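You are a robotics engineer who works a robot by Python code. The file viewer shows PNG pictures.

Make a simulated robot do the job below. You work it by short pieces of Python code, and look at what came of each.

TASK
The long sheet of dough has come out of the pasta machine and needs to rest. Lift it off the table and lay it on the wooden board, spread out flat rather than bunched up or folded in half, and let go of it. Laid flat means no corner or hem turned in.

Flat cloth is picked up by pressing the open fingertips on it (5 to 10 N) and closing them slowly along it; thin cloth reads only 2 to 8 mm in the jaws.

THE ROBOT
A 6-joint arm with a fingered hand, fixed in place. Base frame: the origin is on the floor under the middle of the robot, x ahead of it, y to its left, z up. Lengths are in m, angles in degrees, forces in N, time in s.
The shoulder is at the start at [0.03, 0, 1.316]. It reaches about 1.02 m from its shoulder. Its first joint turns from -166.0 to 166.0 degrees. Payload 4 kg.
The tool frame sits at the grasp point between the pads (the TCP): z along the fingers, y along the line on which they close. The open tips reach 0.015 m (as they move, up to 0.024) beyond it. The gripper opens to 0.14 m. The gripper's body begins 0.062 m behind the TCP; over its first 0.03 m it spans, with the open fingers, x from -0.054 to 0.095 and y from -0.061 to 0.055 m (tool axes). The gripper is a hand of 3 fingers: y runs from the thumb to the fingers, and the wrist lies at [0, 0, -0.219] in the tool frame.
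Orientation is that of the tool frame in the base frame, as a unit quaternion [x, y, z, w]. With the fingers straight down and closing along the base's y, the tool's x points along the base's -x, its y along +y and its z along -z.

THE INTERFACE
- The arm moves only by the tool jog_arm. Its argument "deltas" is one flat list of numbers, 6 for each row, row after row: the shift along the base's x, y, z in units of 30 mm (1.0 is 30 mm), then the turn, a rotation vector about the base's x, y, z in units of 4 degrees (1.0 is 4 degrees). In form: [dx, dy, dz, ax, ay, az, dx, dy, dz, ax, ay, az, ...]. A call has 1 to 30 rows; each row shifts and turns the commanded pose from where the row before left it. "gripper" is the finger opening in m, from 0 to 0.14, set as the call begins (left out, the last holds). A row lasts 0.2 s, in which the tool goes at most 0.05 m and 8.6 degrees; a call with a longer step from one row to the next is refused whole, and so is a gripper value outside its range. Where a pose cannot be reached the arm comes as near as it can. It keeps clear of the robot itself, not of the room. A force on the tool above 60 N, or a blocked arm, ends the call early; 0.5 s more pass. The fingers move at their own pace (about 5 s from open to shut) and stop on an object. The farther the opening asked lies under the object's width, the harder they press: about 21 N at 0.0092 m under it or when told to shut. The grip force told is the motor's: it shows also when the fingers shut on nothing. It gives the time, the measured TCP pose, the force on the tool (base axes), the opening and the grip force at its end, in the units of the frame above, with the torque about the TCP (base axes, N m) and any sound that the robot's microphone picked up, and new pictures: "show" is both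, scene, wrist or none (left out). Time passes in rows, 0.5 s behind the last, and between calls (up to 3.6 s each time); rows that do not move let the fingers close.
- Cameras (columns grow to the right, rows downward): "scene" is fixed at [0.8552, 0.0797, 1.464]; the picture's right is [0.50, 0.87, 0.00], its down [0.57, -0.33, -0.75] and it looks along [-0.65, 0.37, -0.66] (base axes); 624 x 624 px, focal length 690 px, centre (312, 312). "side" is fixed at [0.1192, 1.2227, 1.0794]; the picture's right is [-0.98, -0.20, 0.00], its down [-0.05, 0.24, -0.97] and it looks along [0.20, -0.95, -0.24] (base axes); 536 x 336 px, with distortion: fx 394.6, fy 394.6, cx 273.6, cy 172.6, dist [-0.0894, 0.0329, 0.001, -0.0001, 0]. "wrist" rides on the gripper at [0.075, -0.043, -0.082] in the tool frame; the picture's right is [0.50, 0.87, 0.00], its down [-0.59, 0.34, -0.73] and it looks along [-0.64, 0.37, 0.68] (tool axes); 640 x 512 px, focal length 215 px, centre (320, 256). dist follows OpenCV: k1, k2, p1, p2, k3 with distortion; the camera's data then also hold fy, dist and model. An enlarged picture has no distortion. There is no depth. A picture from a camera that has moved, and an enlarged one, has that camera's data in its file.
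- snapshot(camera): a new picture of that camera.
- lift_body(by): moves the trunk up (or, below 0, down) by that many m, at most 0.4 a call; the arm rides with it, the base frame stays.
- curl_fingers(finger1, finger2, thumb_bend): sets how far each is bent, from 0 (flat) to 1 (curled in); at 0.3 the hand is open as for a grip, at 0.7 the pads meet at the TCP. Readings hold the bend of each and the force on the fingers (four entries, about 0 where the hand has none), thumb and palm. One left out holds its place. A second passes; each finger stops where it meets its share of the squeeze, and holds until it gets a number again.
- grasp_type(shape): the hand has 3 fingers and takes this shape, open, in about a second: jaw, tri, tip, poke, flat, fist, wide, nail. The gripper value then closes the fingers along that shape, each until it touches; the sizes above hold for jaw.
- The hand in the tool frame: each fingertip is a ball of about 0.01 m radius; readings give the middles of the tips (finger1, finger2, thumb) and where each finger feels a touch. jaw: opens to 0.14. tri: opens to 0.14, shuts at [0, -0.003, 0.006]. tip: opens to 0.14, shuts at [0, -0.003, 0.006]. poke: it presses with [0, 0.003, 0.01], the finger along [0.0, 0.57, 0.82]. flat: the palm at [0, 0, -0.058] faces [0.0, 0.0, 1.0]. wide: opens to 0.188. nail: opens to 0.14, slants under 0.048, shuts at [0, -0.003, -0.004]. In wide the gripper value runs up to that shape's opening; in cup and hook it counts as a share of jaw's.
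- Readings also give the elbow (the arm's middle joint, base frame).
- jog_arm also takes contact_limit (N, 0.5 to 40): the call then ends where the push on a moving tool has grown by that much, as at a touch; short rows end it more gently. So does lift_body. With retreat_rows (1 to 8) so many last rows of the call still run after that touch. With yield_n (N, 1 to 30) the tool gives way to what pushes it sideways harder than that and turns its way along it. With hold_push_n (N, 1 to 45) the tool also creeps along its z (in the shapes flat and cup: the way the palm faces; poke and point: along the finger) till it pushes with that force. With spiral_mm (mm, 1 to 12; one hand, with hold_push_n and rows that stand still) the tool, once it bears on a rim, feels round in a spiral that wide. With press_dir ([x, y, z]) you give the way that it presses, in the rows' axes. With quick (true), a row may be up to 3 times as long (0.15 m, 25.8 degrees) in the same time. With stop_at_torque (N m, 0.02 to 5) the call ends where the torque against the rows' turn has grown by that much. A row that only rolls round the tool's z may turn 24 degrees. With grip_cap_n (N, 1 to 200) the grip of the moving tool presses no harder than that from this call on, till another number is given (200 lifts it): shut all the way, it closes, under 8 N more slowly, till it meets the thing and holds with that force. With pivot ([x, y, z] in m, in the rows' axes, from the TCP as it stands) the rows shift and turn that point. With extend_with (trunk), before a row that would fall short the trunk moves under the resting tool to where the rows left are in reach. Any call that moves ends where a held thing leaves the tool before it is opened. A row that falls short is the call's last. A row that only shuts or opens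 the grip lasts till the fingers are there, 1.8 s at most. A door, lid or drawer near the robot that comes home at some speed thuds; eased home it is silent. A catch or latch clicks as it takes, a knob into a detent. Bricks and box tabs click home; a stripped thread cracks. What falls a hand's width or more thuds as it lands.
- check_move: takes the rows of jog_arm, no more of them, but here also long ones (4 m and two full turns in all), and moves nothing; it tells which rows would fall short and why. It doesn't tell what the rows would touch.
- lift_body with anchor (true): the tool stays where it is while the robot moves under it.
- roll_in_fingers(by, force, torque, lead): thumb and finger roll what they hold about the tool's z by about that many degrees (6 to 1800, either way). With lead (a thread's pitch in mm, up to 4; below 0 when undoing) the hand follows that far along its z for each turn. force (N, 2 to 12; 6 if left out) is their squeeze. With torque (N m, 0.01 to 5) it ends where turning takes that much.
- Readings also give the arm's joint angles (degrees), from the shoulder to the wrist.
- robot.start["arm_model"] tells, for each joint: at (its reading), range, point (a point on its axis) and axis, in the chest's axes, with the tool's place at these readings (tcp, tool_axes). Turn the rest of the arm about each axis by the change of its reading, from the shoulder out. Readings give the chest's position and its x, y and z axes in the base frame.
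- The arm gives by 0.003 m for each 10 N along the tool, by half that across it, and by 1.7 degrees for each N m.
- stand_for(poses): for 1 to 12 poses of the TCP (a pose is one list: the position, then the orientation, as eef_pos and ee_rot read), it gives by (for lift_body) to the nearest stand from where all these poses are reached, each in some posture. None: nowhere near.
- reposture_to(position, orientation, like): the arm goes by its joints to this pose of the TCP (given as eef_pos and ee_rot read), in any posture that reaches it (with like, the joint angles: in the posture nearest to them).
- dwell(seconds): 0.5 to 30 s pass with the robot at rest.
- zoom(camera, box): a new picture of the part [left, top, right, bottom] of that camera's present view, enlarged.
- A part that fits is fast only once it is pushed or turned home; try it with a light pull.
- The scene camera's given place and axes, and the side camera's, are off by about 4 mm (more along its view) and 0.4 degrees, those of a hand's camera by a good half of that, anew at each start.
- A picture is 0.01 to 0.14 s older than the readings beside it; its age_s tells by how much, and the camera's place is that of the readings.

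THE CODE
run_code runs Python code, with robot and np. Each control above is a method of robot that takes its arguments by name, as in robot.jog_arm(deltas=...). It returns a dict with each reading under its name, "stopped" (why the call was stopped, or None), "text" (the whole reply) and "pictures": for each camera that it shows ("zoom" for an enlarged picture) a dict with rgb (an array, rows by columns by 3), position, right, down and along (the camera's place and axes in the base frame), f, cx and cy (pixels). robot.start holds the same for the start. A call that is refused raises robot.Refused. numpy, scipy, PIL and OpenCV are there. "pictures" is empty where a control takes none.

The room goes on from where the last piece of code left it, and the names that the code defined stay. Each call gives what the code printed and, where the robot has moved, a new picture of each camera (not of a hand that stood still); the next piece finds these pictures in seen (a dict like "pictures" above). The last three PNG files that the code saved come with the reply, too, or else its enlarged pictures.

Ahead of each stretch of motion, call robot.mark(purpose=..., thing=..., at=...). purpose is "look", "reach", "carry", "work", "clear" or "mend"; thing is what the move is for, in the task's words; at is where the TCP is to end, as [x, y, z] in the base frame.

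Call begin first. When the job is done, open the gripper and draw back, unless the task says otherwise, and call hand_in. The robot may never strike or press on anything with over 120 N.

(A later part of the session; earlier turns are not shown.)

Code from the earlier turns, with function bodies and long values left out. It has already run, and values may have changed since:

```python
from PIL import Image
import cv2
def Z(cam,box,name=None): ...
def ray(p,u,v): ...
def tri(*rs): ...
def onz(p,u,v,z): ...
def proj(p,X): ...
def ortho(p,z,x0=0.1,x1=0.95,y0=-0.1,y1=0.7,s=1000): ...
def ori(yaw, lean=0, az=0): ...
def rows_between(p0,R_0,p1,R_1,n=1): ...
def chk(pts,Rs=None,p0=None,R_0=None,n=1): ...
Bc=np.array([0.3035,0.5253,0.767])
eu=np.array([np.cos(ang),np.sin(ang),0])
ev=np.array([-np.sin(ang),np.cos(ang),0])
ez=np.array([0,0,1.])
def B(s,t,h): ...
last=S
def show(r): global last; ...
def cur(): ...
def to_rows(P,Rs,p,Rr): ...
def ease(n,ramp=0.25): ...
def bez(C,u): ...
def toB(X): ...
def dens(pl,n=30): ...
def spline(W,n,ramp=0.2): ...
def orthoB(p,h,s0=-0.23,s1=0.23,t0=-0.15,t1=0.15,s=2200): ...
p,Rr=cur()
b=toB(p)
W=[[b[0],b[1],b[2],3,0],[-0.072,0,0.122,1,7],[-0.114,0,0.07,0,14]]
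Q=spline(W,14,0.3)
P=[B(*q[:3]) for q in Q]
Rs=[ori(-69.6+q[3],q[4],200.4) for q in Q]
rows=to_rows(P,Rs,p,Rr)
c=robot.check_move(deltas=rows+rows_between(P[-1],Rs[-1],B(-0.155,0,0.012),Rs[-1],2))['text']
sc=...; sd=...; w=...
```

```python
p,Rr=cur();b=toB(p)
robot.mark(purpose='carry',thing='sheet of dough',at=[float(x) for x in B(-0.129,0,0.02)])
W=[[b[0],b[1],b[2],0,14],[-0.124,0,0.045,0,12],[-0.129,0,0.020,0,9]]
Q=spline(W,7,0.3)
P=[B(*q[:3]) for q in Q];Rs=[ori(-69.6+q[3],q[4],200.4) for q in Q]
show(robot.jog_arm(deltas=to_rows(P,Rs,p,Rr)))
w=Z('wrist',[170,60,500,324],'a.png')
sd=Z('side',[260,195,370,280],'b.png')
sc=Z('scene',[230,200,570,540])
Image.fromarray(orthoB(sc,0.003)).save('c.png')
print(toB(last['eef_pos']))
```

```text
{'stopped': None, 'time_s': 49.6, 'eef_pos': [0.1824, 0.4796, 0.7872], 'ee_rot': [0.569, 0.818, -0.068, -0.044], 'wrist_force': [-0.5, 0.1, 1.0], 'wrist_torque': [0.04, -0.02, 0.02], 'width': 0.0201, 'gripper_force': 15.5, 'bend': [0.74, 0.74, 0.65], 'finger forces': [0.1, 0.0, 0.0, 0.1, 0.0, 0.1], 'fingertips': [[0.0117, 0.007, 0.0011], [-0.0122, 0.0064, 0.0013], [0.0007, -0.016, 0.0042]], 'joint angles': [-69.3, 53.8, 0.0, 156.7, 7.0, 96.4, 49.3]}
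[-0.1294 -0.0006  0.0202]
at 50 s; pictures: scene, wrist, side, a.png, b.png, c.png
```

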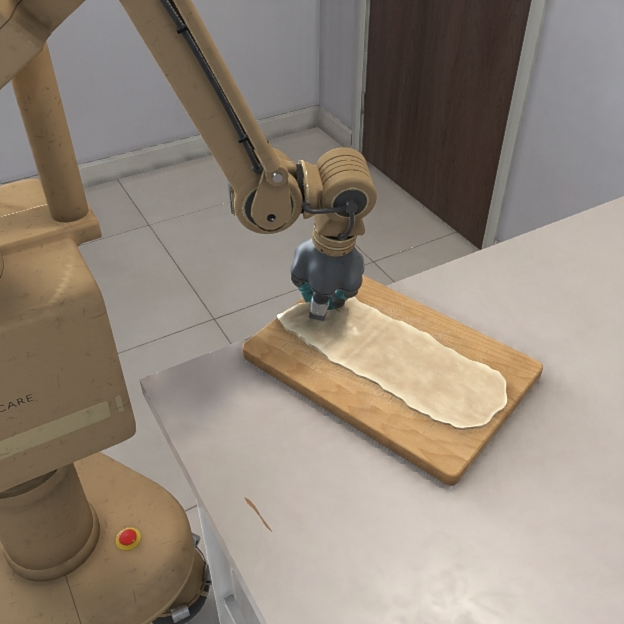

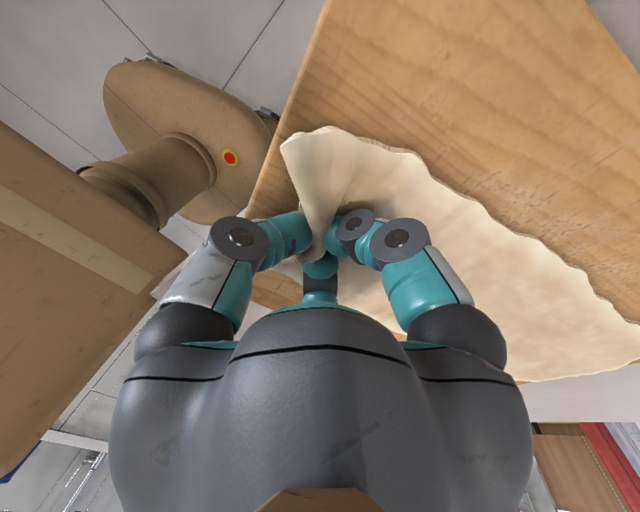

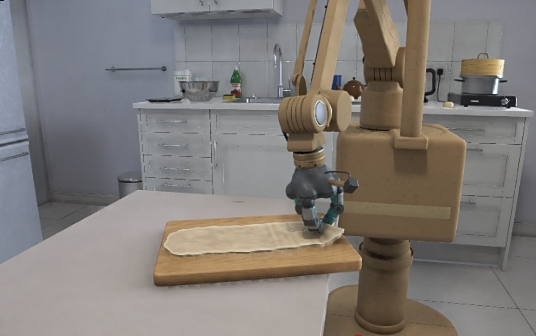

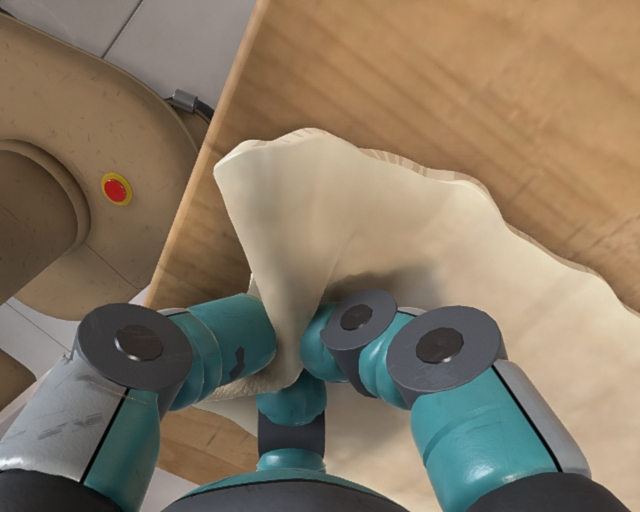

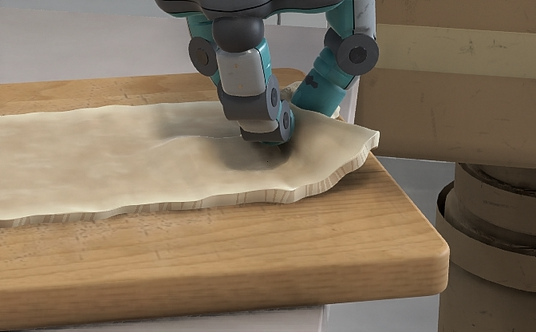

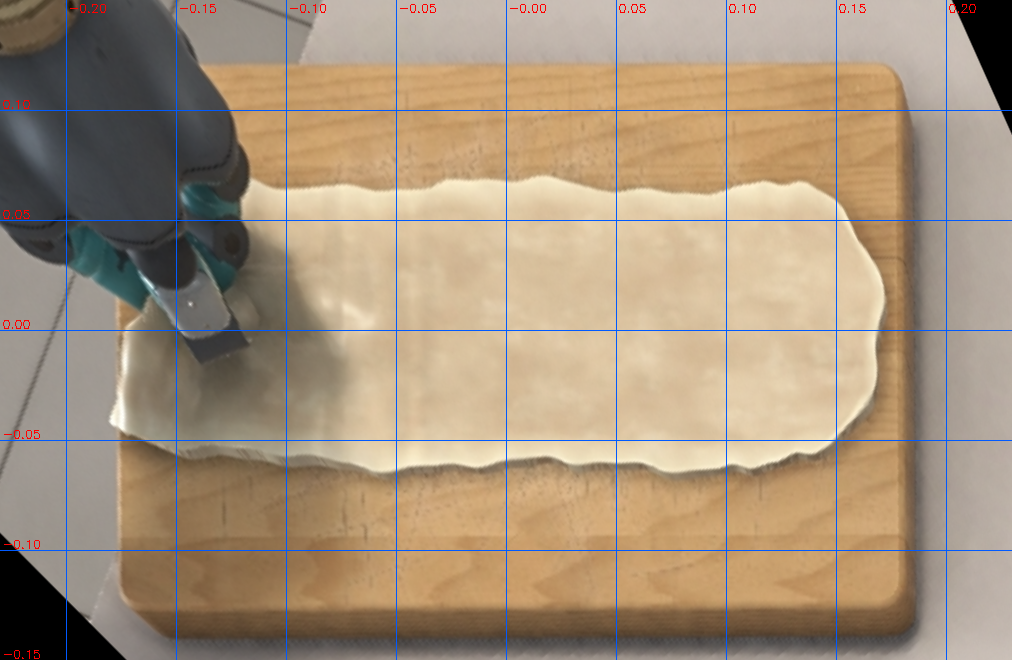

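```python
p,Rr=cur();b=toB(p)
robot.mark(purpose='clear',thing='sheet of dough',at=[float(x) for x in B(-0.129,0,0.045)])
hs=[0.0005,0.001,0.002,0.003,0.005,0.009,0.015,0.021,0.025]
P=[p+ez*h for h in hs]
show(robot.jog_arm(deltas=to_rows(P,[Rr]*len(P),p,Rr),gripper=0.07))
w=Z('wrist',[170,60,500,324],'a.png')
sd=Z('side',[260,195,370,280],'b.png')
sc=Z('scene',[230,200,570,540])
Image.fromarray(orthoB(sc,0.003)).save('c.png')
```

```text
{'stopped': None, 'time_s': 52.6, 'eef_pos': [0.1827, 0.4781, 0.8115], 'ee_rot': [0.569, 0.819, -0.065, -0.046], 'wrist_force': [0.2, 0.5, 0.1], 'wrist_torque': [0.04, 0.03, 0.02], 'width': 0.0713, 'gripper_force': 0.1, 'bend': [0.5, 0.5, 0.5], 'finger forces': [0.1, 0.1, 0.1, 0.0, 0.0, 0.0], 'fingertips': [[0.0403, 0.023, 0.0051], [-0.039, 0.0231, 0.0051], [-0.0002, -0.0455, 0.0043]], 'joint angles': [-69.3, 49.8, 0.0, 154.3, 6.9, 95.9, 49.2]}
at 53 s; pictures: scene, wrist, side, a.png, b.png, c.png
```

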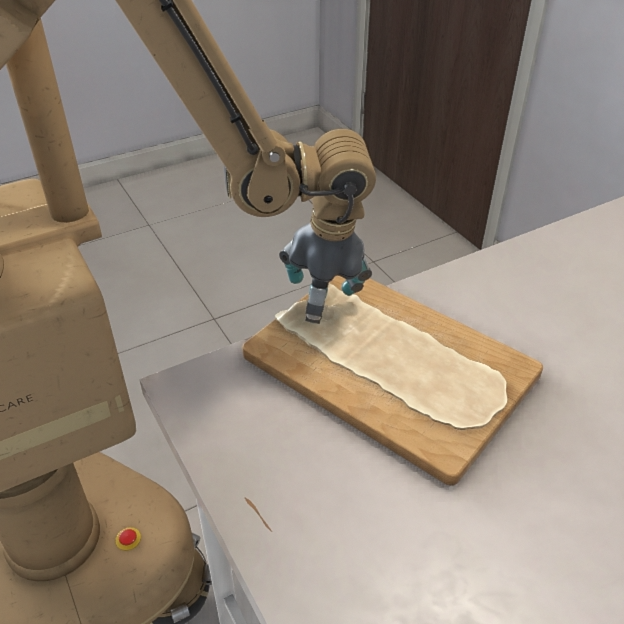

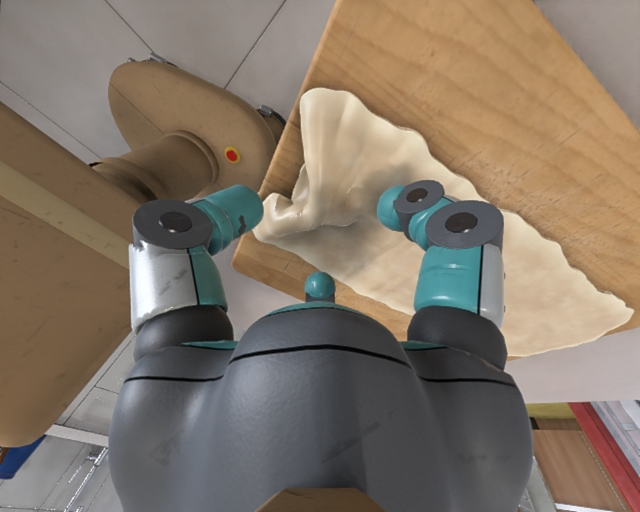

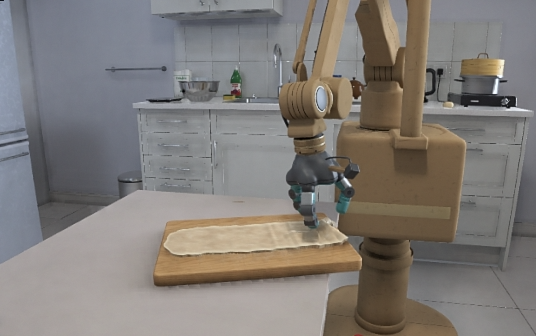

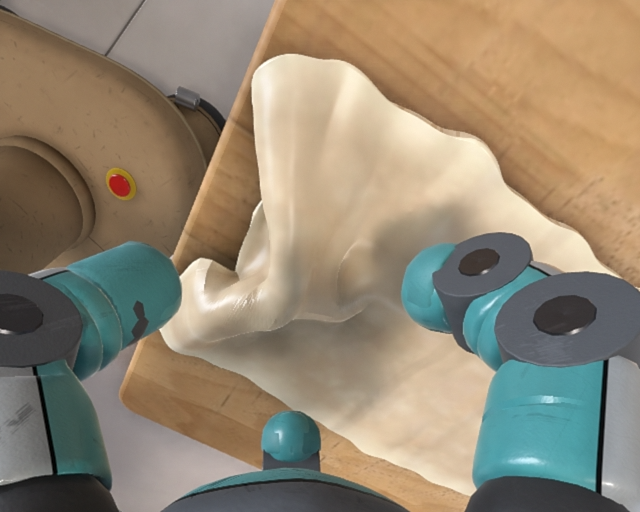

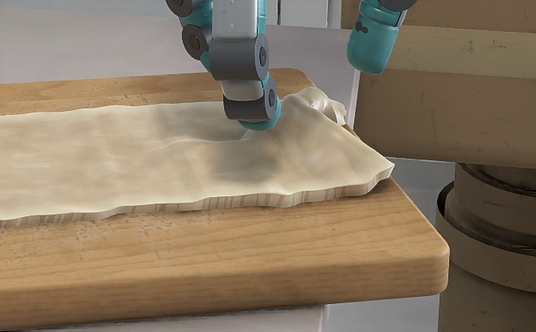

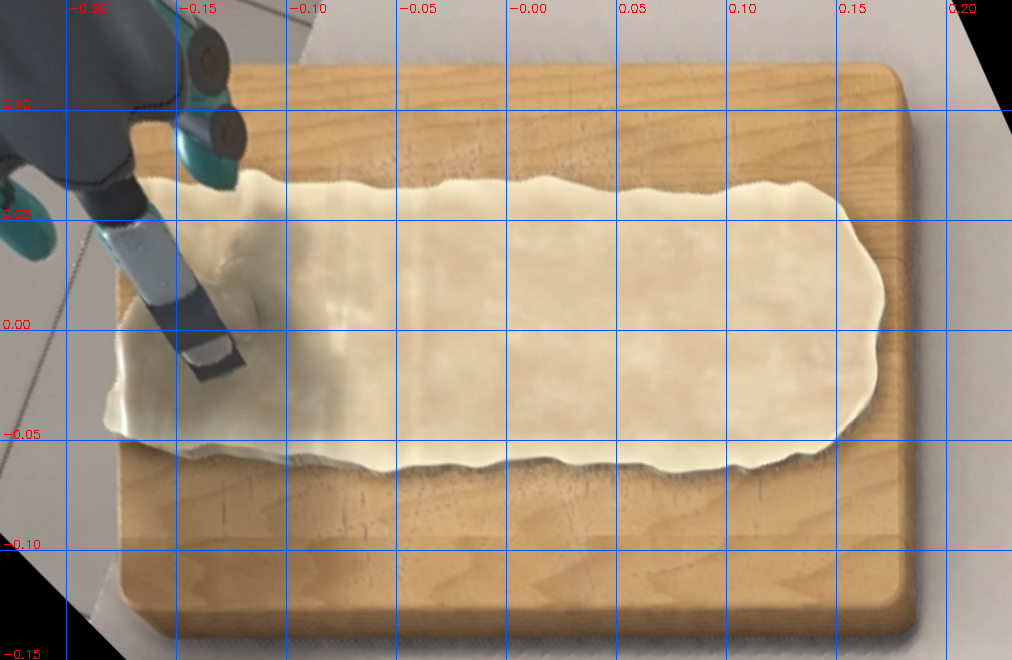

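```python
w2=Z('wrist',[235,140,375,252],'a.png')
sd2=Z('side',[305,208,361,250],'b.png')
sc2=Z('scene',[262,270,362,370],'c.png')
for q in (w2,sd2,sc2): print(toB(q['position']),q['f'],q['cx'],q['cy'])
```

```text
[-0.1586  0.0719  0.135 ] 983.2 388.6 530.3
[0.0704 0.7179 0.3124] 3083.6 -199.1 -277.3
[ 0.3618 -0.61    0.697 ] 4309.0 312.0 262.1
at 53 s; pictures: a.png, b.png, c.png
```

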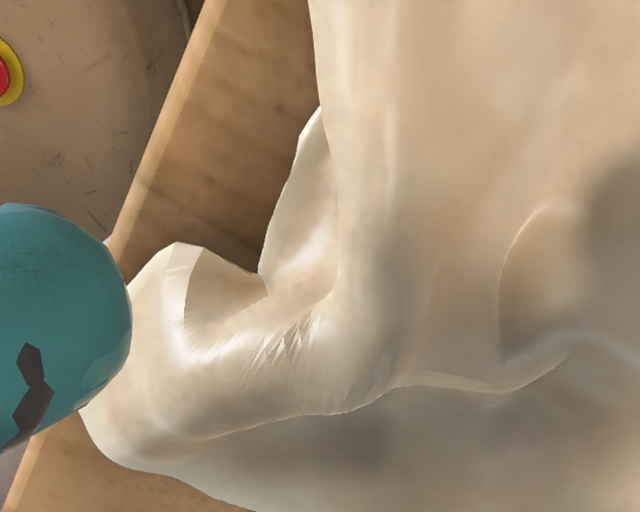

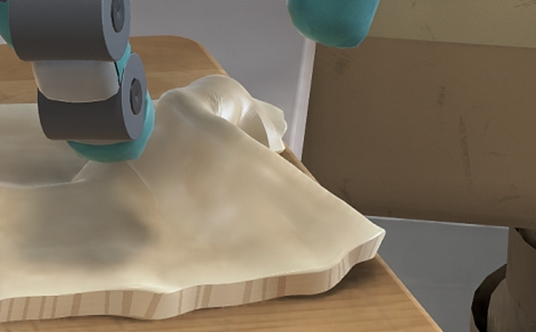

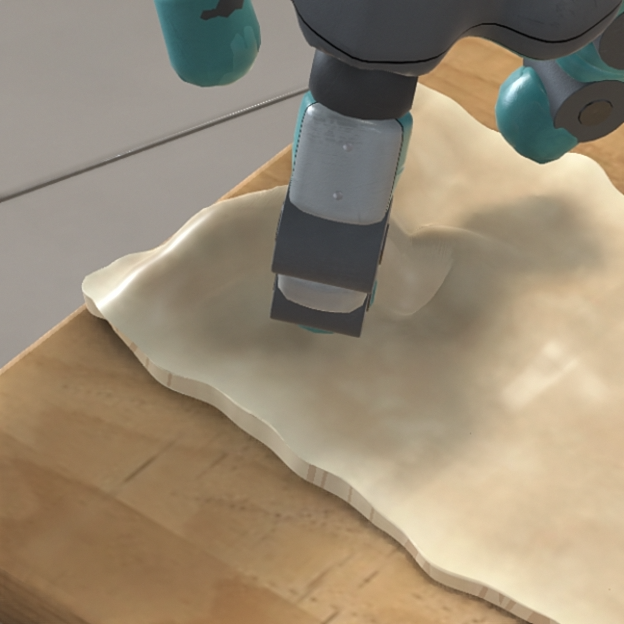

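```python
for n,a,b_ in [('apex',(370,340),(178,100)),('far ridge',(200,385),(215,78)),('far hem',(183,246),(280,148))]:
    X,e=tri(ray(w2,*a),ray(sd2,*b_));print(n,toB(X),e)
X,e=tri(ray(w,262,65),ray(sd2,384,231));print('near corner',toB(X),e)
X,e=tri(ray(sc2,85,285),ray(sd2,283,115));print('far corner',toB(X),e)
X,e=tri(ray(sc2,207,210),ray(w2,190,360));print('far ridge',toB(X),e)
for uv in [(320,107),(300,138),(275,210),(259,270),(268,292),(335,230),(310,280)]:
    print(uv,toB(onz(w2,*uv,0.771)),toB(onz(w2,*uv,0.776)))
for uv in [(205,0),(110,235),(5,505),(225,0),(128,245)]: print('edge',toB(onz(w2,*uv,0.765)))
Image.fromarray(orthoB(w,0.003,-0.21,-0.05,-0.09,0.09,4500)).save('a.png')
```

```text
apex [-0.1384  0.0054  0.0297] [0.0018, 0.0018]
far ridge [-0.1541 -0.0158  0.0271] [0.0015, 0.0015]
far hem [-0.167  -0.0064  0.0114] [0.0009, 0.0009]
near corner [-0.1749  0.0496  0.0114] [0.0016, 0.0016]
far corner [-0.1804 -0.0445  0.0044] [0.0008, 0.0008]
far ridge [-0.16   -0.0186  0.0204] [0.0023, 0.0023]
(320, 107) [-0.1585  0.0177  0.004 ] [-0.1585  0.0198  0.009 ]
(300, 138) [-0.159   0.0125  0.004 ] [-0.1589  0.0148  0.009 ]
(275, 210) [-0.1574  0.0014  0.004 ] [-0.1574  0.004   0.009 ]
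(259, 270) [-0.1553 -0.0086  0.004 ] [-0.1554 -0.0055  0.009 ]
(268, 292) [-0.1526 -0.0111  0.004 ] [-0.1528 -0.0079  0.009 ]
(335, 230) [-0.1487  0.0036  0.004 ] [-0.1491  0.0062  0.009 ]
(310, 280) [-0.1481 -0.0056  0.004 ] [-0.1485 -0.0026  0.009 ]
edge [-0.1777  0.0189 -0.002 ]
edge [-0.1776 -0.0204 -0.002 ]
edge [-0.1765 -0.0894 -0.002 ]
edge [-0.1754  0.0204 -0.002 ]
edge [-0.1745 -0.0204 -0.002 ]
at 53 s; pictures: a.png
```

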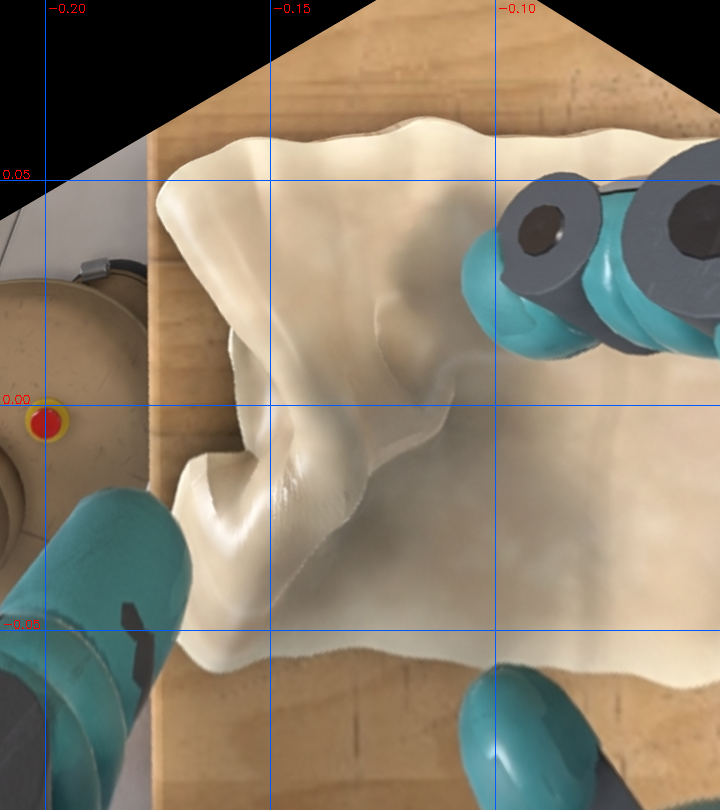

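```python
p,Rr=cur();b=toB(p)
robot.mark(purpose='work',thing='hem of the sheet of dough',at=[float(x) for x in B(-0.127,0.006,0.018)])
W=[[b[0],b[1],b[2],0,9],[-0.128,0.005,0.036,0,4],[-0.127,0.006,0.0255,0,0]]
Q=spline(W,5,0.3)
P=[B(*q[:3]) for q in Q];Rs=[ori(-69.6+q[3],q[4],200.4) for q in Q]
show(robot.jog_arm(deltas=to_rows(P,Rs,p,Rr)))
show(robot.jog_arm(deltas=[0.]*6,gripper=0.038))
def tips():
    p,Rr=cur();return np.array([toB(p+Rr.apply(t)) for t in last['fingertips']])
print(toB(last['eef_pos']));print(tips())
w=Z('wrist',[200,90,440,282],'a.png')
sd=Z('side',[295,200,365,252],'b.png')
sc2=Z('scene',[262,270,362,370],'c.png')
```

```text
{'stopped': None, 'time_s': 53.9, 'eef_pos': [0.183, 0.4884, 0.7932], 'ee_rot': [0.571, 0.821, -0.002, 0.002], 'wrist_force': [0.0, 0.4, -0.1], 'wrist_torque': [-0.03, 0.02, -0.01], 'width': 0.0713, 'gripper_force': 0.0, 'bend': [0.5, 0.5, 0.5], 'finger forces': [0.1, 0.0, 0.0, 0.0, 0.1, 0.1], 'fingertips': [[0.0403, 0.023, 0.0051], [-0.039, 0.0231, 0.0051], [-0.0002, -0.0455, 0.0043]], 'joint angles': [-72.8, 51.4, 0.0, 157.9, -0.2, 90.2, 52.5]}
{'stopped': None, 'time_s': 55.6, 'eef_pos': [0.1831, 0.4883, 0.7934], 'ee_rot': [0.571, 0.821, -0.001, 0.001], 'wrist_force': [0.0, -0.4, 0.3], 'wrist_torque': [0.04, 0.03, 0.0], 'width': 0.0386, 'gripper_force': 0.0, 'bend': [0.62, 0.62, 0.59], 'finger forces': [0.0, 0.1, 0.0, 0.1, 0.0, 0.0], 'fingertips': [[0.0239, 0.0136, 0.0042], [-0.0223, 0.0125, 0.0045], [0.0, -0.0272, 0.0038]], 'joint angles': [-72.8, 51.4, 0.0, 157.9, -0.1, 90.2, 52.5]}
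[-0.1257  0.0073  0.0264]
[[-0.1121  0.0312  0.0221]
 [-0.1133 -0.015   0.022 ]
 [-0.1529  0.0073  0.0226]]
at 56 s; pictures: scene, wrist, side, a.png, b.png, c.png
```

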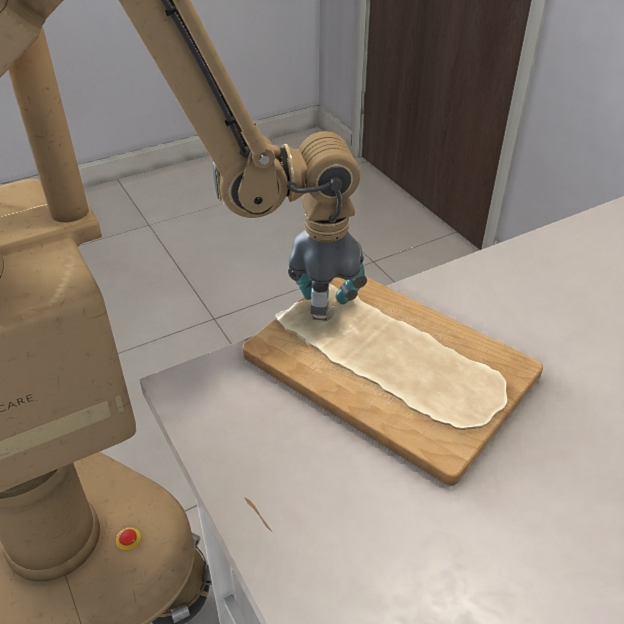

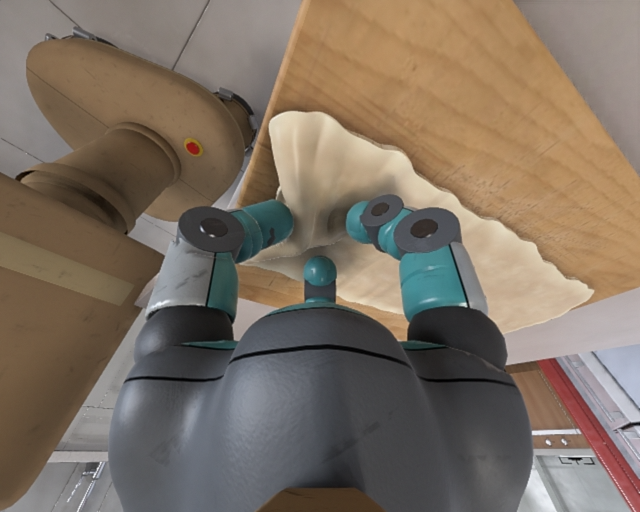

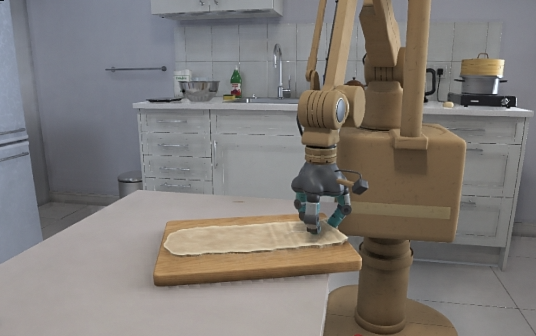

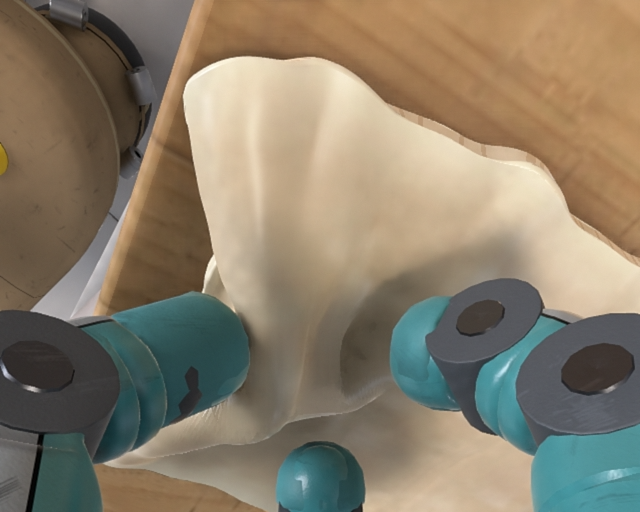

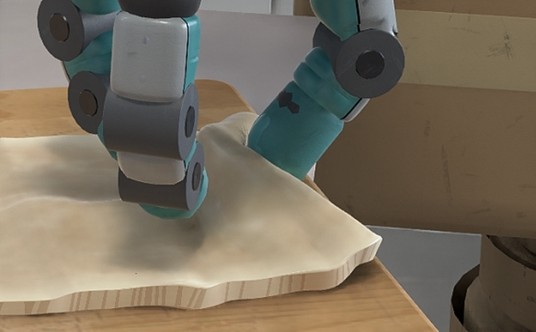

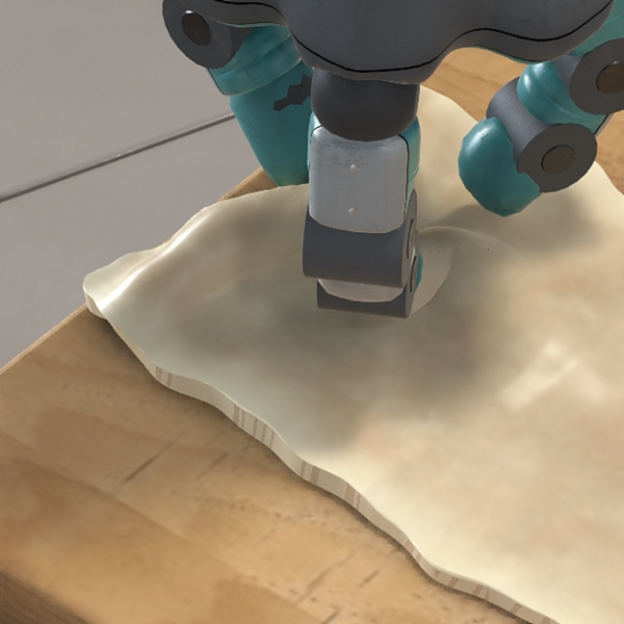

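```python
d=list((-0.0008*eu-0.003*ez)/0.03)+[0,0,0]
show(robot.jog_arm(deltas=[float(x) for x in d*2]+[0.]*6*4,hold_push_n=5))
print(toB(last['eef_pos']));print(tips())
Z('wrist',[200,90,440,282],'a.png')
show(robot.jog_arm(deltas=[0.]*6*5,hold_push_n=5,gripper=0.064))
print(toB(last['eef_pos']));print(tips())
w=Z('wrist',[200,90,440,282],'b.png')
sd=Z('side',[295,200,365,252],'c.png')
```

```text
{'stopped': None, 'time_s': 57.2, 'eef_pos': [0.1808, 0.4876, 0.7828], 'ee_rot': [0.571, 0.821, -0.001, 0.001], 'wrist_force': [0.5, 0.4, 3.6], 'wrist_torque': [0.0, -0.03, -0.01], 'width': 0.0375, 'gripper_force': 0.1, 'bend': [0.59, 0.59, 0.59], 'finger forces': [0.0, 0.0, 0.1, 0.1, 0.0, 0.1], 'fingertips': [[0.025, 0.0151, 0.0053], [-0.0253, 0.0157, 0.0053], [-0.0001, -0.0293, 0.0053]], 'joint angles': [-72.9, 52.9, 0.0, 159.1, -0.1, 90.2, 52.6]}
[-0.1281  0.0074  0.0158]
[[-0.113   0.0324  0.0104]
 [-0.1125 -0.0179  0.0106]
 [-0.1574  0.0073  0.0105]]
{'stopped': None, 'time_s': 59.1, 'eef_pos': [0.1796, 0.4857, 0.7813], 'ee_rot': [0.571, 0.821, -0.001, 0.001], 'wrist_force': [-1.1, 0.0, 7.3], 'wrist_torque': [-0.02, 0.04, 0.01], 'width': 0.0612, 'gripper_force': 0.0, 'bend': [0.56, 0.56, 0.52], 'finger forces': [0.0, 0.0, 0.0, 0.1, 0.0, 0.0], 'fingertips': [[0.0319, 0.0176, 0.0041], [-0.0318, 0.0182, 0.0041], [-0.0006, -0.0438, 0.0058]], 'joint angles': [-72.9, 53.2, 0.0, 159.4, -0.1, 90.2, 52.6]}
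[-0.1299  0.0061  0.0143]
[[-0.1123  0.0379  0.0101]
 [-0.1118 -0.0258  0.0103]
 [-0.1737  0.0055  0.0085]]
at 59 s; pictures: scene, wrist, side, a.png, b.png, c.png
```

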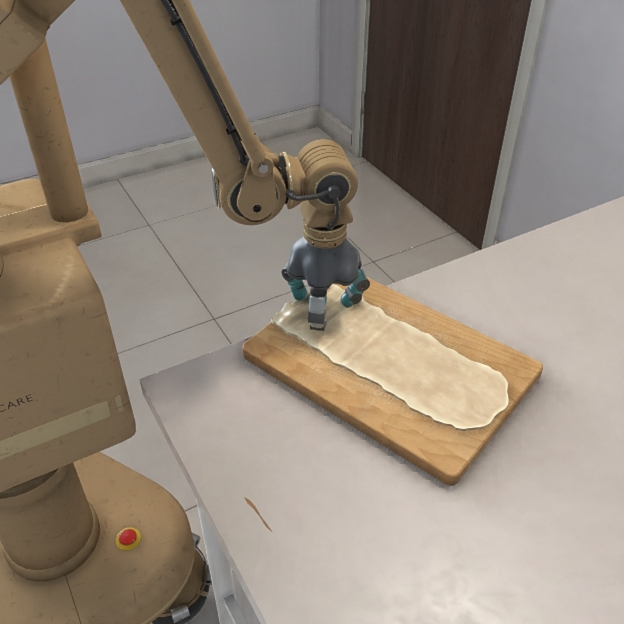

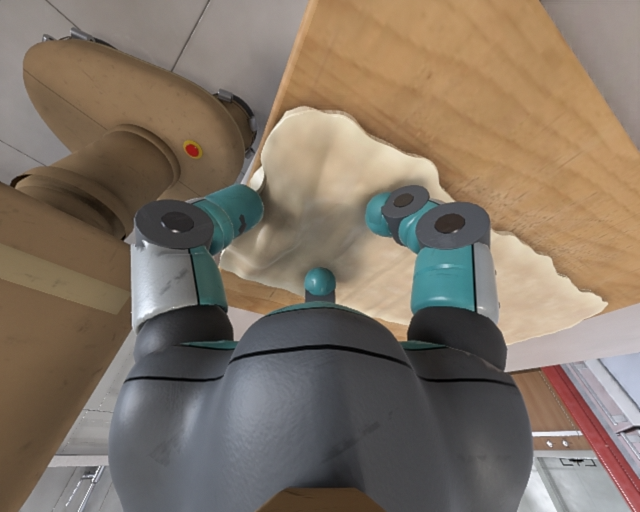

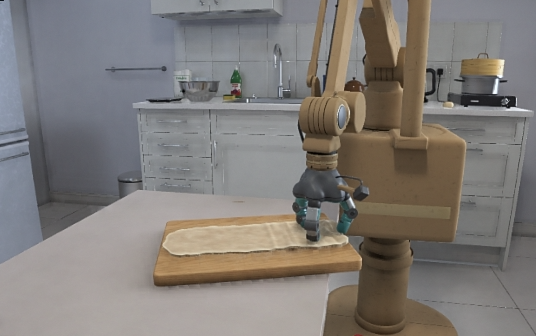

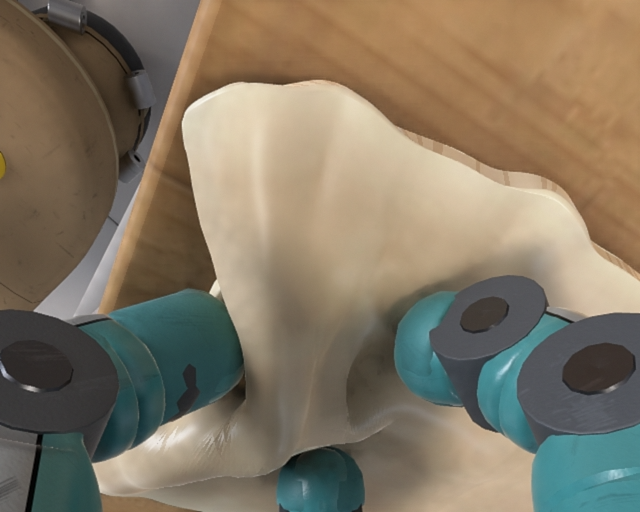

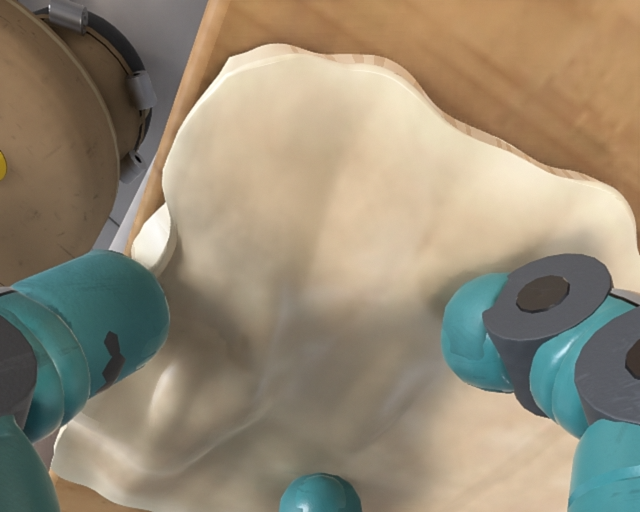

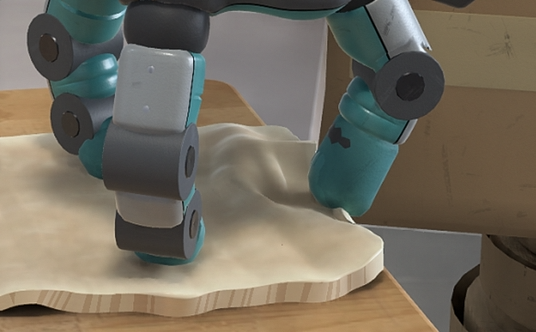

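```python
sc=Z('scene',[230,200,570,540])
Image.fromarray(orthoB(sc,0.003)).save('a.png')
sc2=Z('scene',[262,270,362,370],'b.png')
w2=Z('wrist',[205,150,345,262],'c.png')
```

```text
at 59 s; pictures: a.png, b.png, c.png
```

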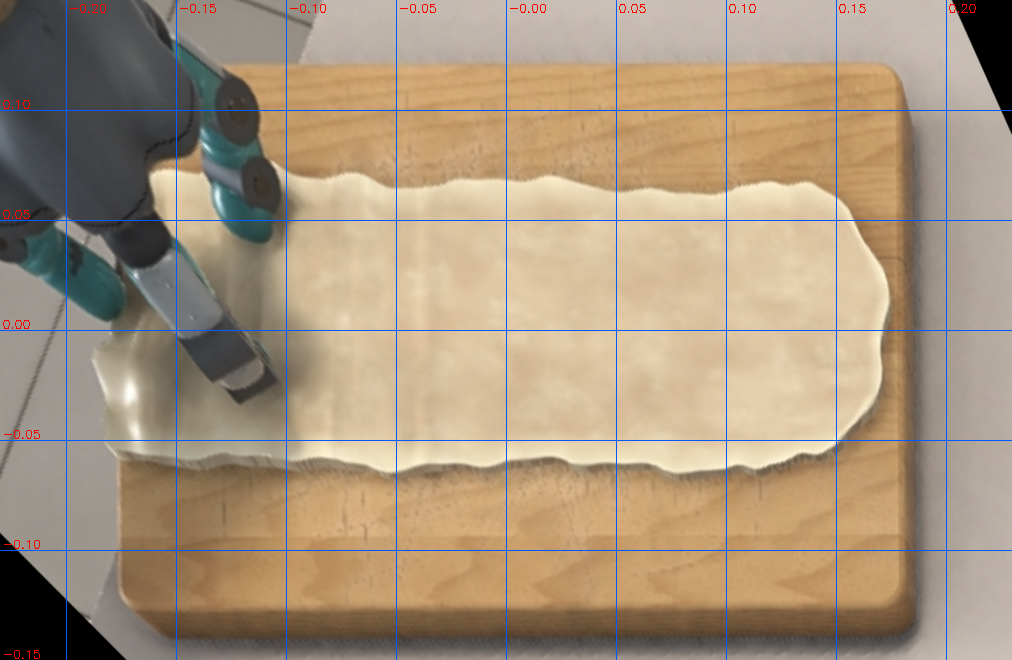

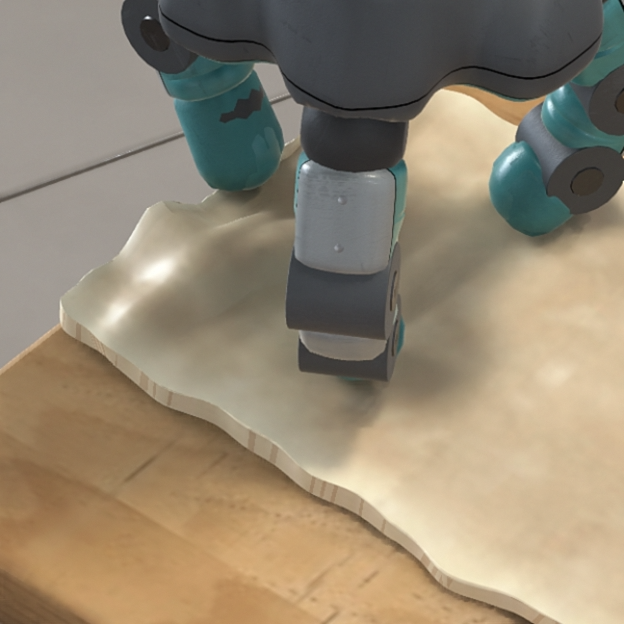

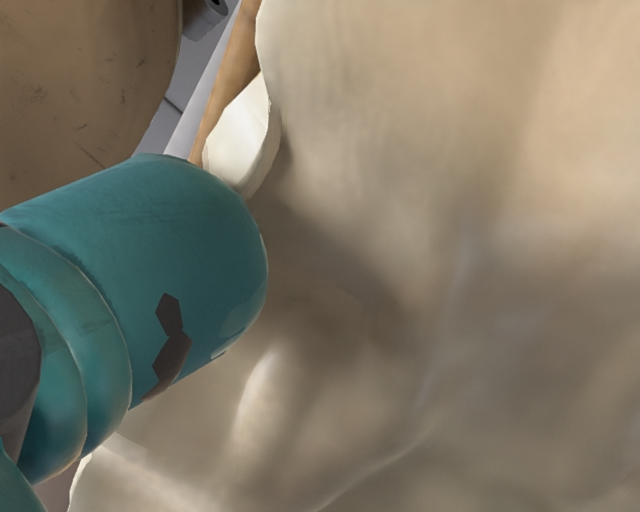

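```python
def drow(s=0,t=0,h=0): return [float(x) for x in (s*eu+t*ev+h*ez)/0.03]+[0.,0.,0.]
robot.mark(purpose='work',thing='sheet of dough',at=[float(x) for x in B(-0.125,0.006,0.05)])
rows=drow(0.0015,0,0.0005)+drow(0.002,0,0.0003)+drow(0.002,0,0.0003)+drow(0,0,0.003)+drow(0,0,0.008)+drow(0,0,0.012)+drow(0,0,0.01)+drow(0,0,0.004)
show(robot.jog_arm(deltas=rows))
print(toB(last['eef_pos']));print(tips())
w=Z('wrist',[200,60,440,252],'a.png')
sd=Z('side',[295,205,365,257],'b.png')
sc=Z('scene',[230,200,570,540])
Image.fromarray(orthoB(sc,0.003)).save('c.png')
```

```text
{'stopped': None, 'time_s': 61.3, 'eef_pos': [0.1855, 0.4883, 0.8164], 'ee_rot': [0.571, 0.821, -0.002, 0.001], 'wrist_force': [-0.4, 0.4, -0.4], 'wrist_torque': [-0.01, -0.02, 0.04], 'width': 0.0638, 'gripper_force': 0.0, 'bend': [0.51, 0.52, 0.52], 'finger forces': [0.0, 0.0, 0.1, 0.0, 0.0, 0.0], 'fingertips': [[0.0375, 0.0217, 0.0061], [-0.0374, 0.0209, 0.0067], [-0.0006, -0.0438, 0.0058]], 'joint angles': [-72.4, 48.0, 0.0, 154.8, -0.1, 90.2, 52.1]}
[-0.1235  0.0065  0.0494]
[[-0.1018  0.0439  0.0431]
 [-0.1026 -0.031   0.0428]
 [-0.1673  0.0059  0.0437]]
at 61 s; pictures: scene, wrist, side, a.png, b.png, c.png
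```

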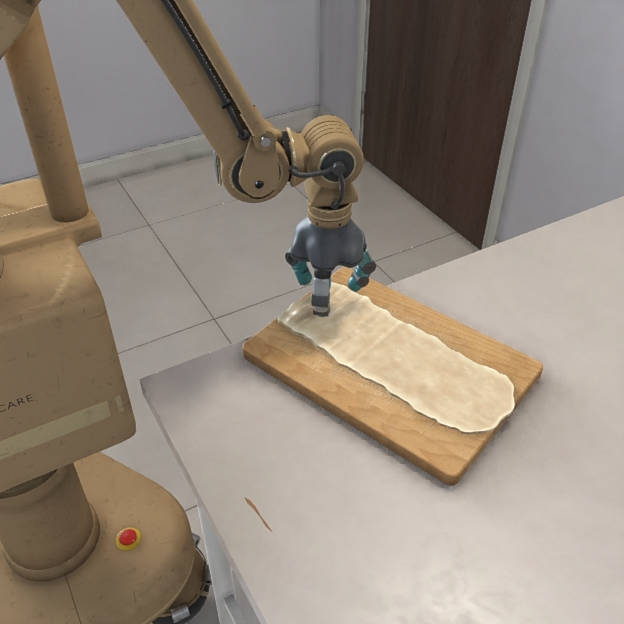

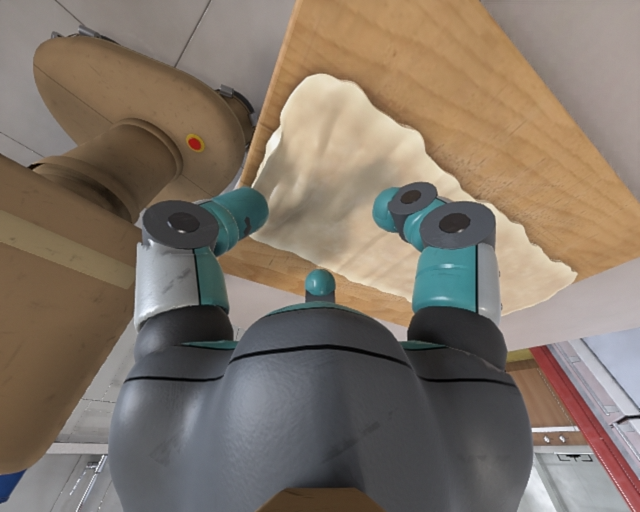

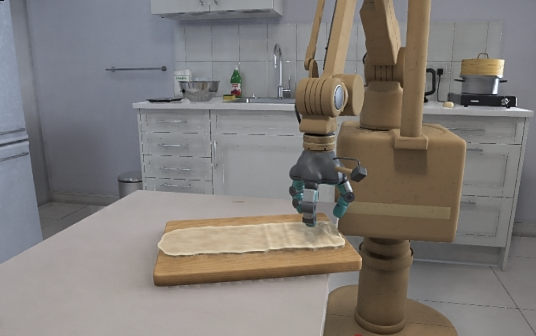

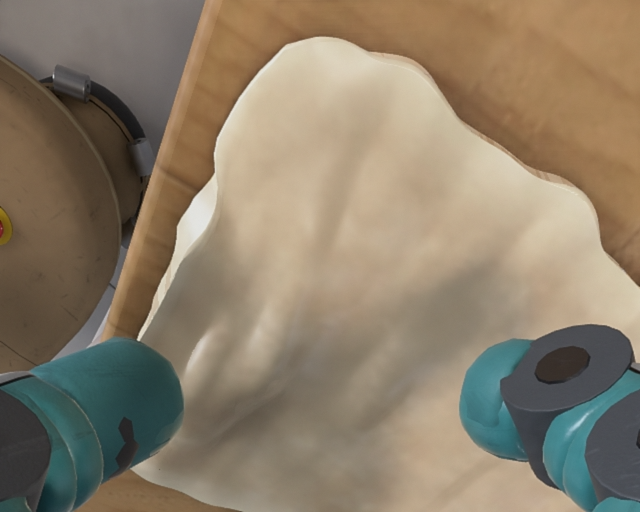

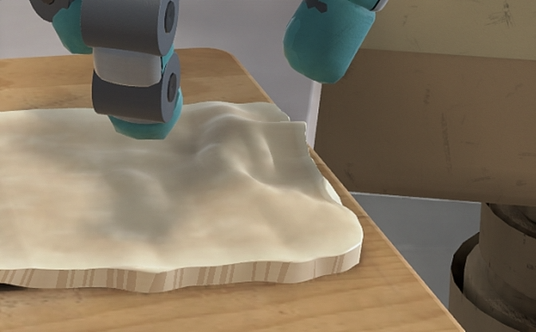

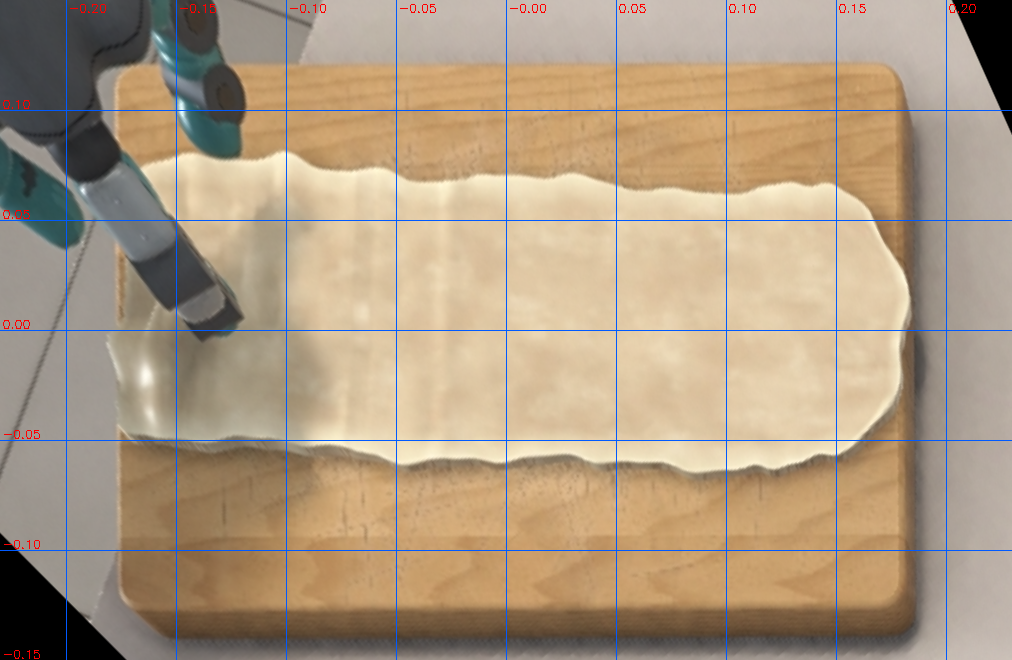

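```python
w2=Z('wrist',[235,95,345,205],'a.png')
sd2=Z('side',[300,212,356,254],'b.png')
sc2=Z('scene',[262,270,362,370])
im=orthoB(w,0.003,-0.2,-0.07,-0.07,0.1,4500)
a=np.zeros((max(im.shape[0],624),im.shape[1]+624,3),np.uint8);a[:im.shape[0],:im.shape[1]]=im;a[:624,im.shape[1]:]=sc2['rgb']
Image.fromarray(a).save('c.png');print(im.shape, toB(w['position']))
```

```text
(765, 585, 3) [-0.1663  0.0801  0.133 ]
at 61 s; pictures: a.png, b.png, c.png
```

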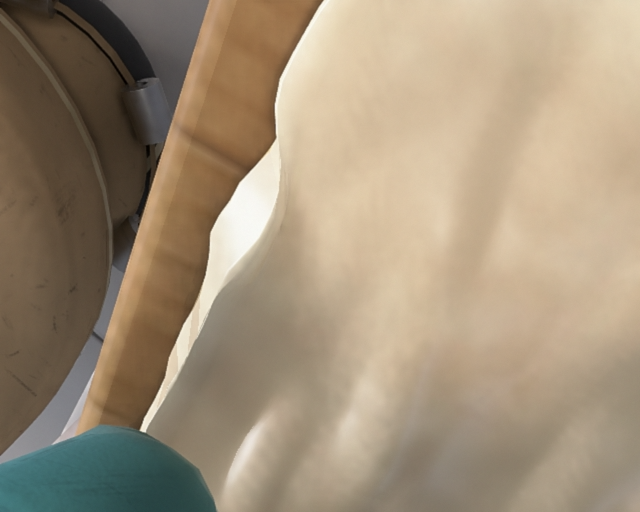

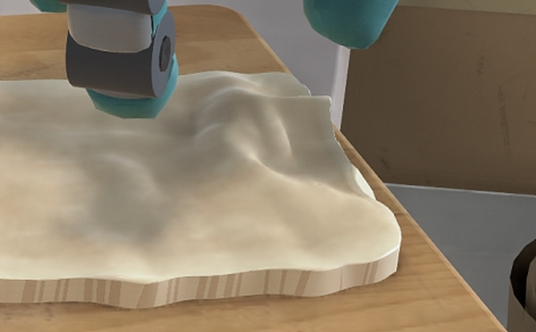

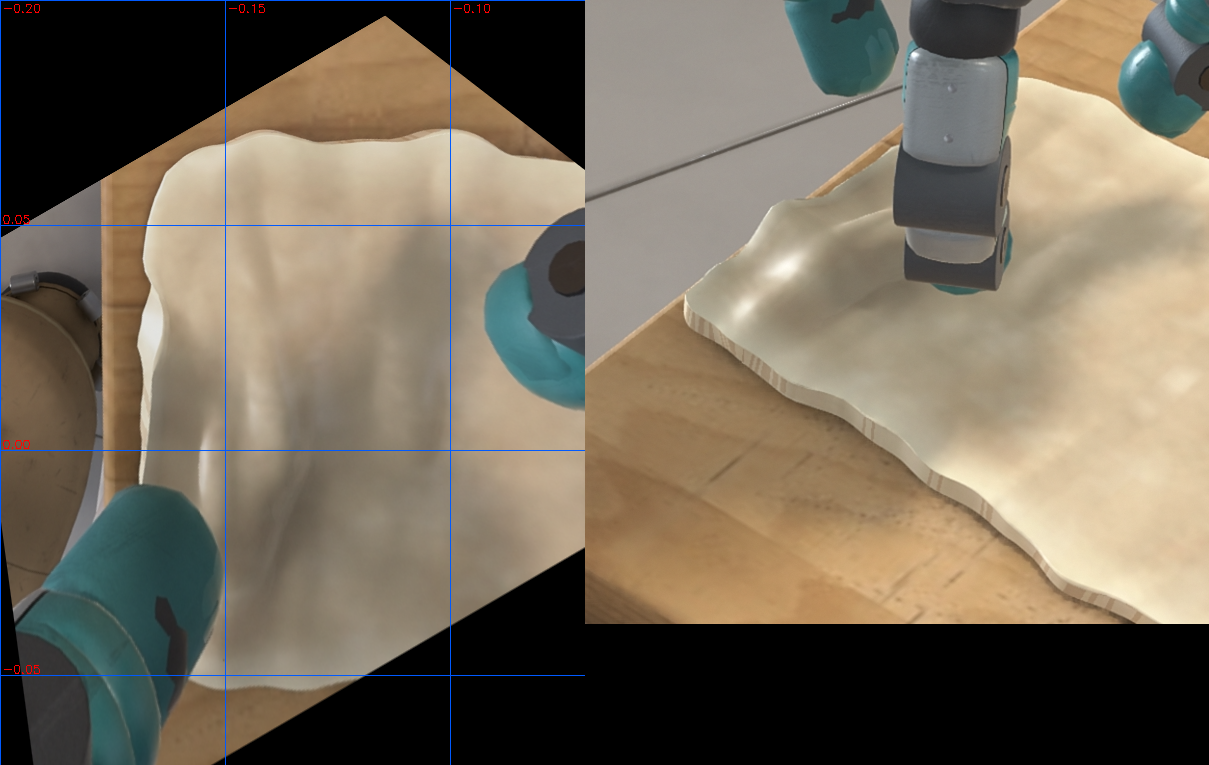

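```python
def ont(p,u,v,t):
    o,d=ray(p,u,v);k=(t-(o-Bc)@ev)/(d@ev);return toB(o+k*d)
for uv in [(235,90),(255,158),(283,125),(330,98),(365,185),(222,72)]:
    print(uv,[ont(sd2,*uv,t) for t in (-0.04,-0.02,0.0,0.027)])
for a,b_ in [((352,425),(255,158)),((255,445),(283,125)),((240,220),(365,185))]:
    X,e=tri(ray(w2,*a),ray(sd2,*b_));print(toB(X),e)
X,e=tri(ray(sc2,188,205),ray(sd2,330,98));print('hem peak',toB(X),e)
X,e=tri(ray(sc2,232,262),ray(sd2,238,90));print('crest',toB(X),e)
X,e=tri(ray(w,285,45),ray(sd2,398,245));print('corner top',toB(X),e)
```

```text
(235, 90) [array([-0.155 , -0.04  ,  0.0065]), array([-0.149 , -0.02  ,  0.0145]), array([-0.1431, -0.    ,  0.0226]), array([-0.1351,  0.027 ,  0.0335])]
(255, 158) [array([-0.1613, -0.04  , -0.0137]), array([-0.1552, -0.02  , -0.0051]), array([-0.149 ,  0.    ,  0.0035]), array([-0.1408,  0.027 ,  0.0151])]
(283, 125) [array([-0.1688, -0.04  , -0.0045]), array([-0.1625, -0.02  ,  0.0038]), array([-0.1562,  0.    ,  0.0122]), array([-0.1477,  0.027 ,  0.0235])]
(330, 98) [array([-0.1818, -0.04  ,  0.0025]), array([-0.1752, -0.02  ,  0.0107]), array([-0.1685,  0.    ,  0.0189]), array([-0.1596,  0.027 ,  0.0299])]
(365, 185) [array([-0.1929, -0.04  , -0.0236]), array([-0.1859, -0.02  , -0.0148]), array([-0.179 ,  0.    , -0.0059]), array([-0.1696,  0.027 ,  0.0061])]
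(222, 72) [array([-0.1512, -0.04  ,  0.0119]), array([-0.1453, -0.02  ,  0.0198]), array([-0.1395,  0.    ,  0.0277]), array([-0.1316,  0.027 ,  0.0384])]
[-0.1448  0.0122  0.0091] [0.0006, 0.0006]
[-0.1548  0.0055  0.0144] [0.0003, 0.0003]
[-0.1678  0.0286  0.0072] [0.0012, 0.0012]
hem peak [-0.1731 -0.014   0.0131] [0.0001, 0.0001]
crest [-0.1509 -0.0233  0.0132] [0.0, 0.0]
corner top [-0.1647  0.0626  0.0062] [0.0014, 0.0014]
at 61 s; pictures: none, as the robot has not moved
```

```python
p,Rr=cur();b=toB(p)
robot.mark(purpose='work',thing='ripple in the sheet of dough',at=[float(x) for x in B(-0.148,0.010,0.016)])
W=[[b[0],b[1],b[2],0],[-0.138,0.009,0.041,-28],[-0.1445,0.0105,0.029,-41]]
Q=spline(W,8,0.25)
P=[B(*q[:3]) for q in Q];Rs=[ori(-69.6+q[3]) for q in Q]
rows=to_rows(P,Rs,p,Rr);print(np.diff(np.r_[0,Q[:,3]]))
c=robot.check_move(deltas=rows+drow(-0.005,0,-0.018))['text'];print(c)
if c.startswith('every row'):
    show(robot.jog_arm(deltas=rows,gripper=0.035));print(tips())
    show(robot.jog_arm(deltas=drow(0,0,-0.004)*2+[0.]*6*4,hold_push_n=5));print(toB(last['eef_pos']));print(tips())
    w=Z('wrist',[190,90,450,298],'a.png')
    sd=Z('side',[295,205,365,257],'b.png')
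    sc=Z('scene',[230,200,570,540])
    Image.fromarray(orthoB(sc,0.004)).save('c.png')
```

```text
[-2.578  -7.3339 -8.7311 -7.3552 -6.0047 -5.0836 -3.0611 -0.8524]
every row is in reach
fingertips at the last pose, as now bent (base frame): [[0.194, 0.511, 0.772], [0.166, 0.442, 0.772], [0.12, 0.499, 0.772]]
Traceback (most recent call last):
  File "code32", line 10, in <module>
    show(robot.jog_arm(deltas=rows,gripper=0.035));print(tips())
         ~~~~~~~~~~~~~^^^^^^^^^^^^^^^^^^^^^^^^^^^
Refused: row 3 steps farther than a row can; nothing moved
at 61 s; pictures: scene, wrist, side
```

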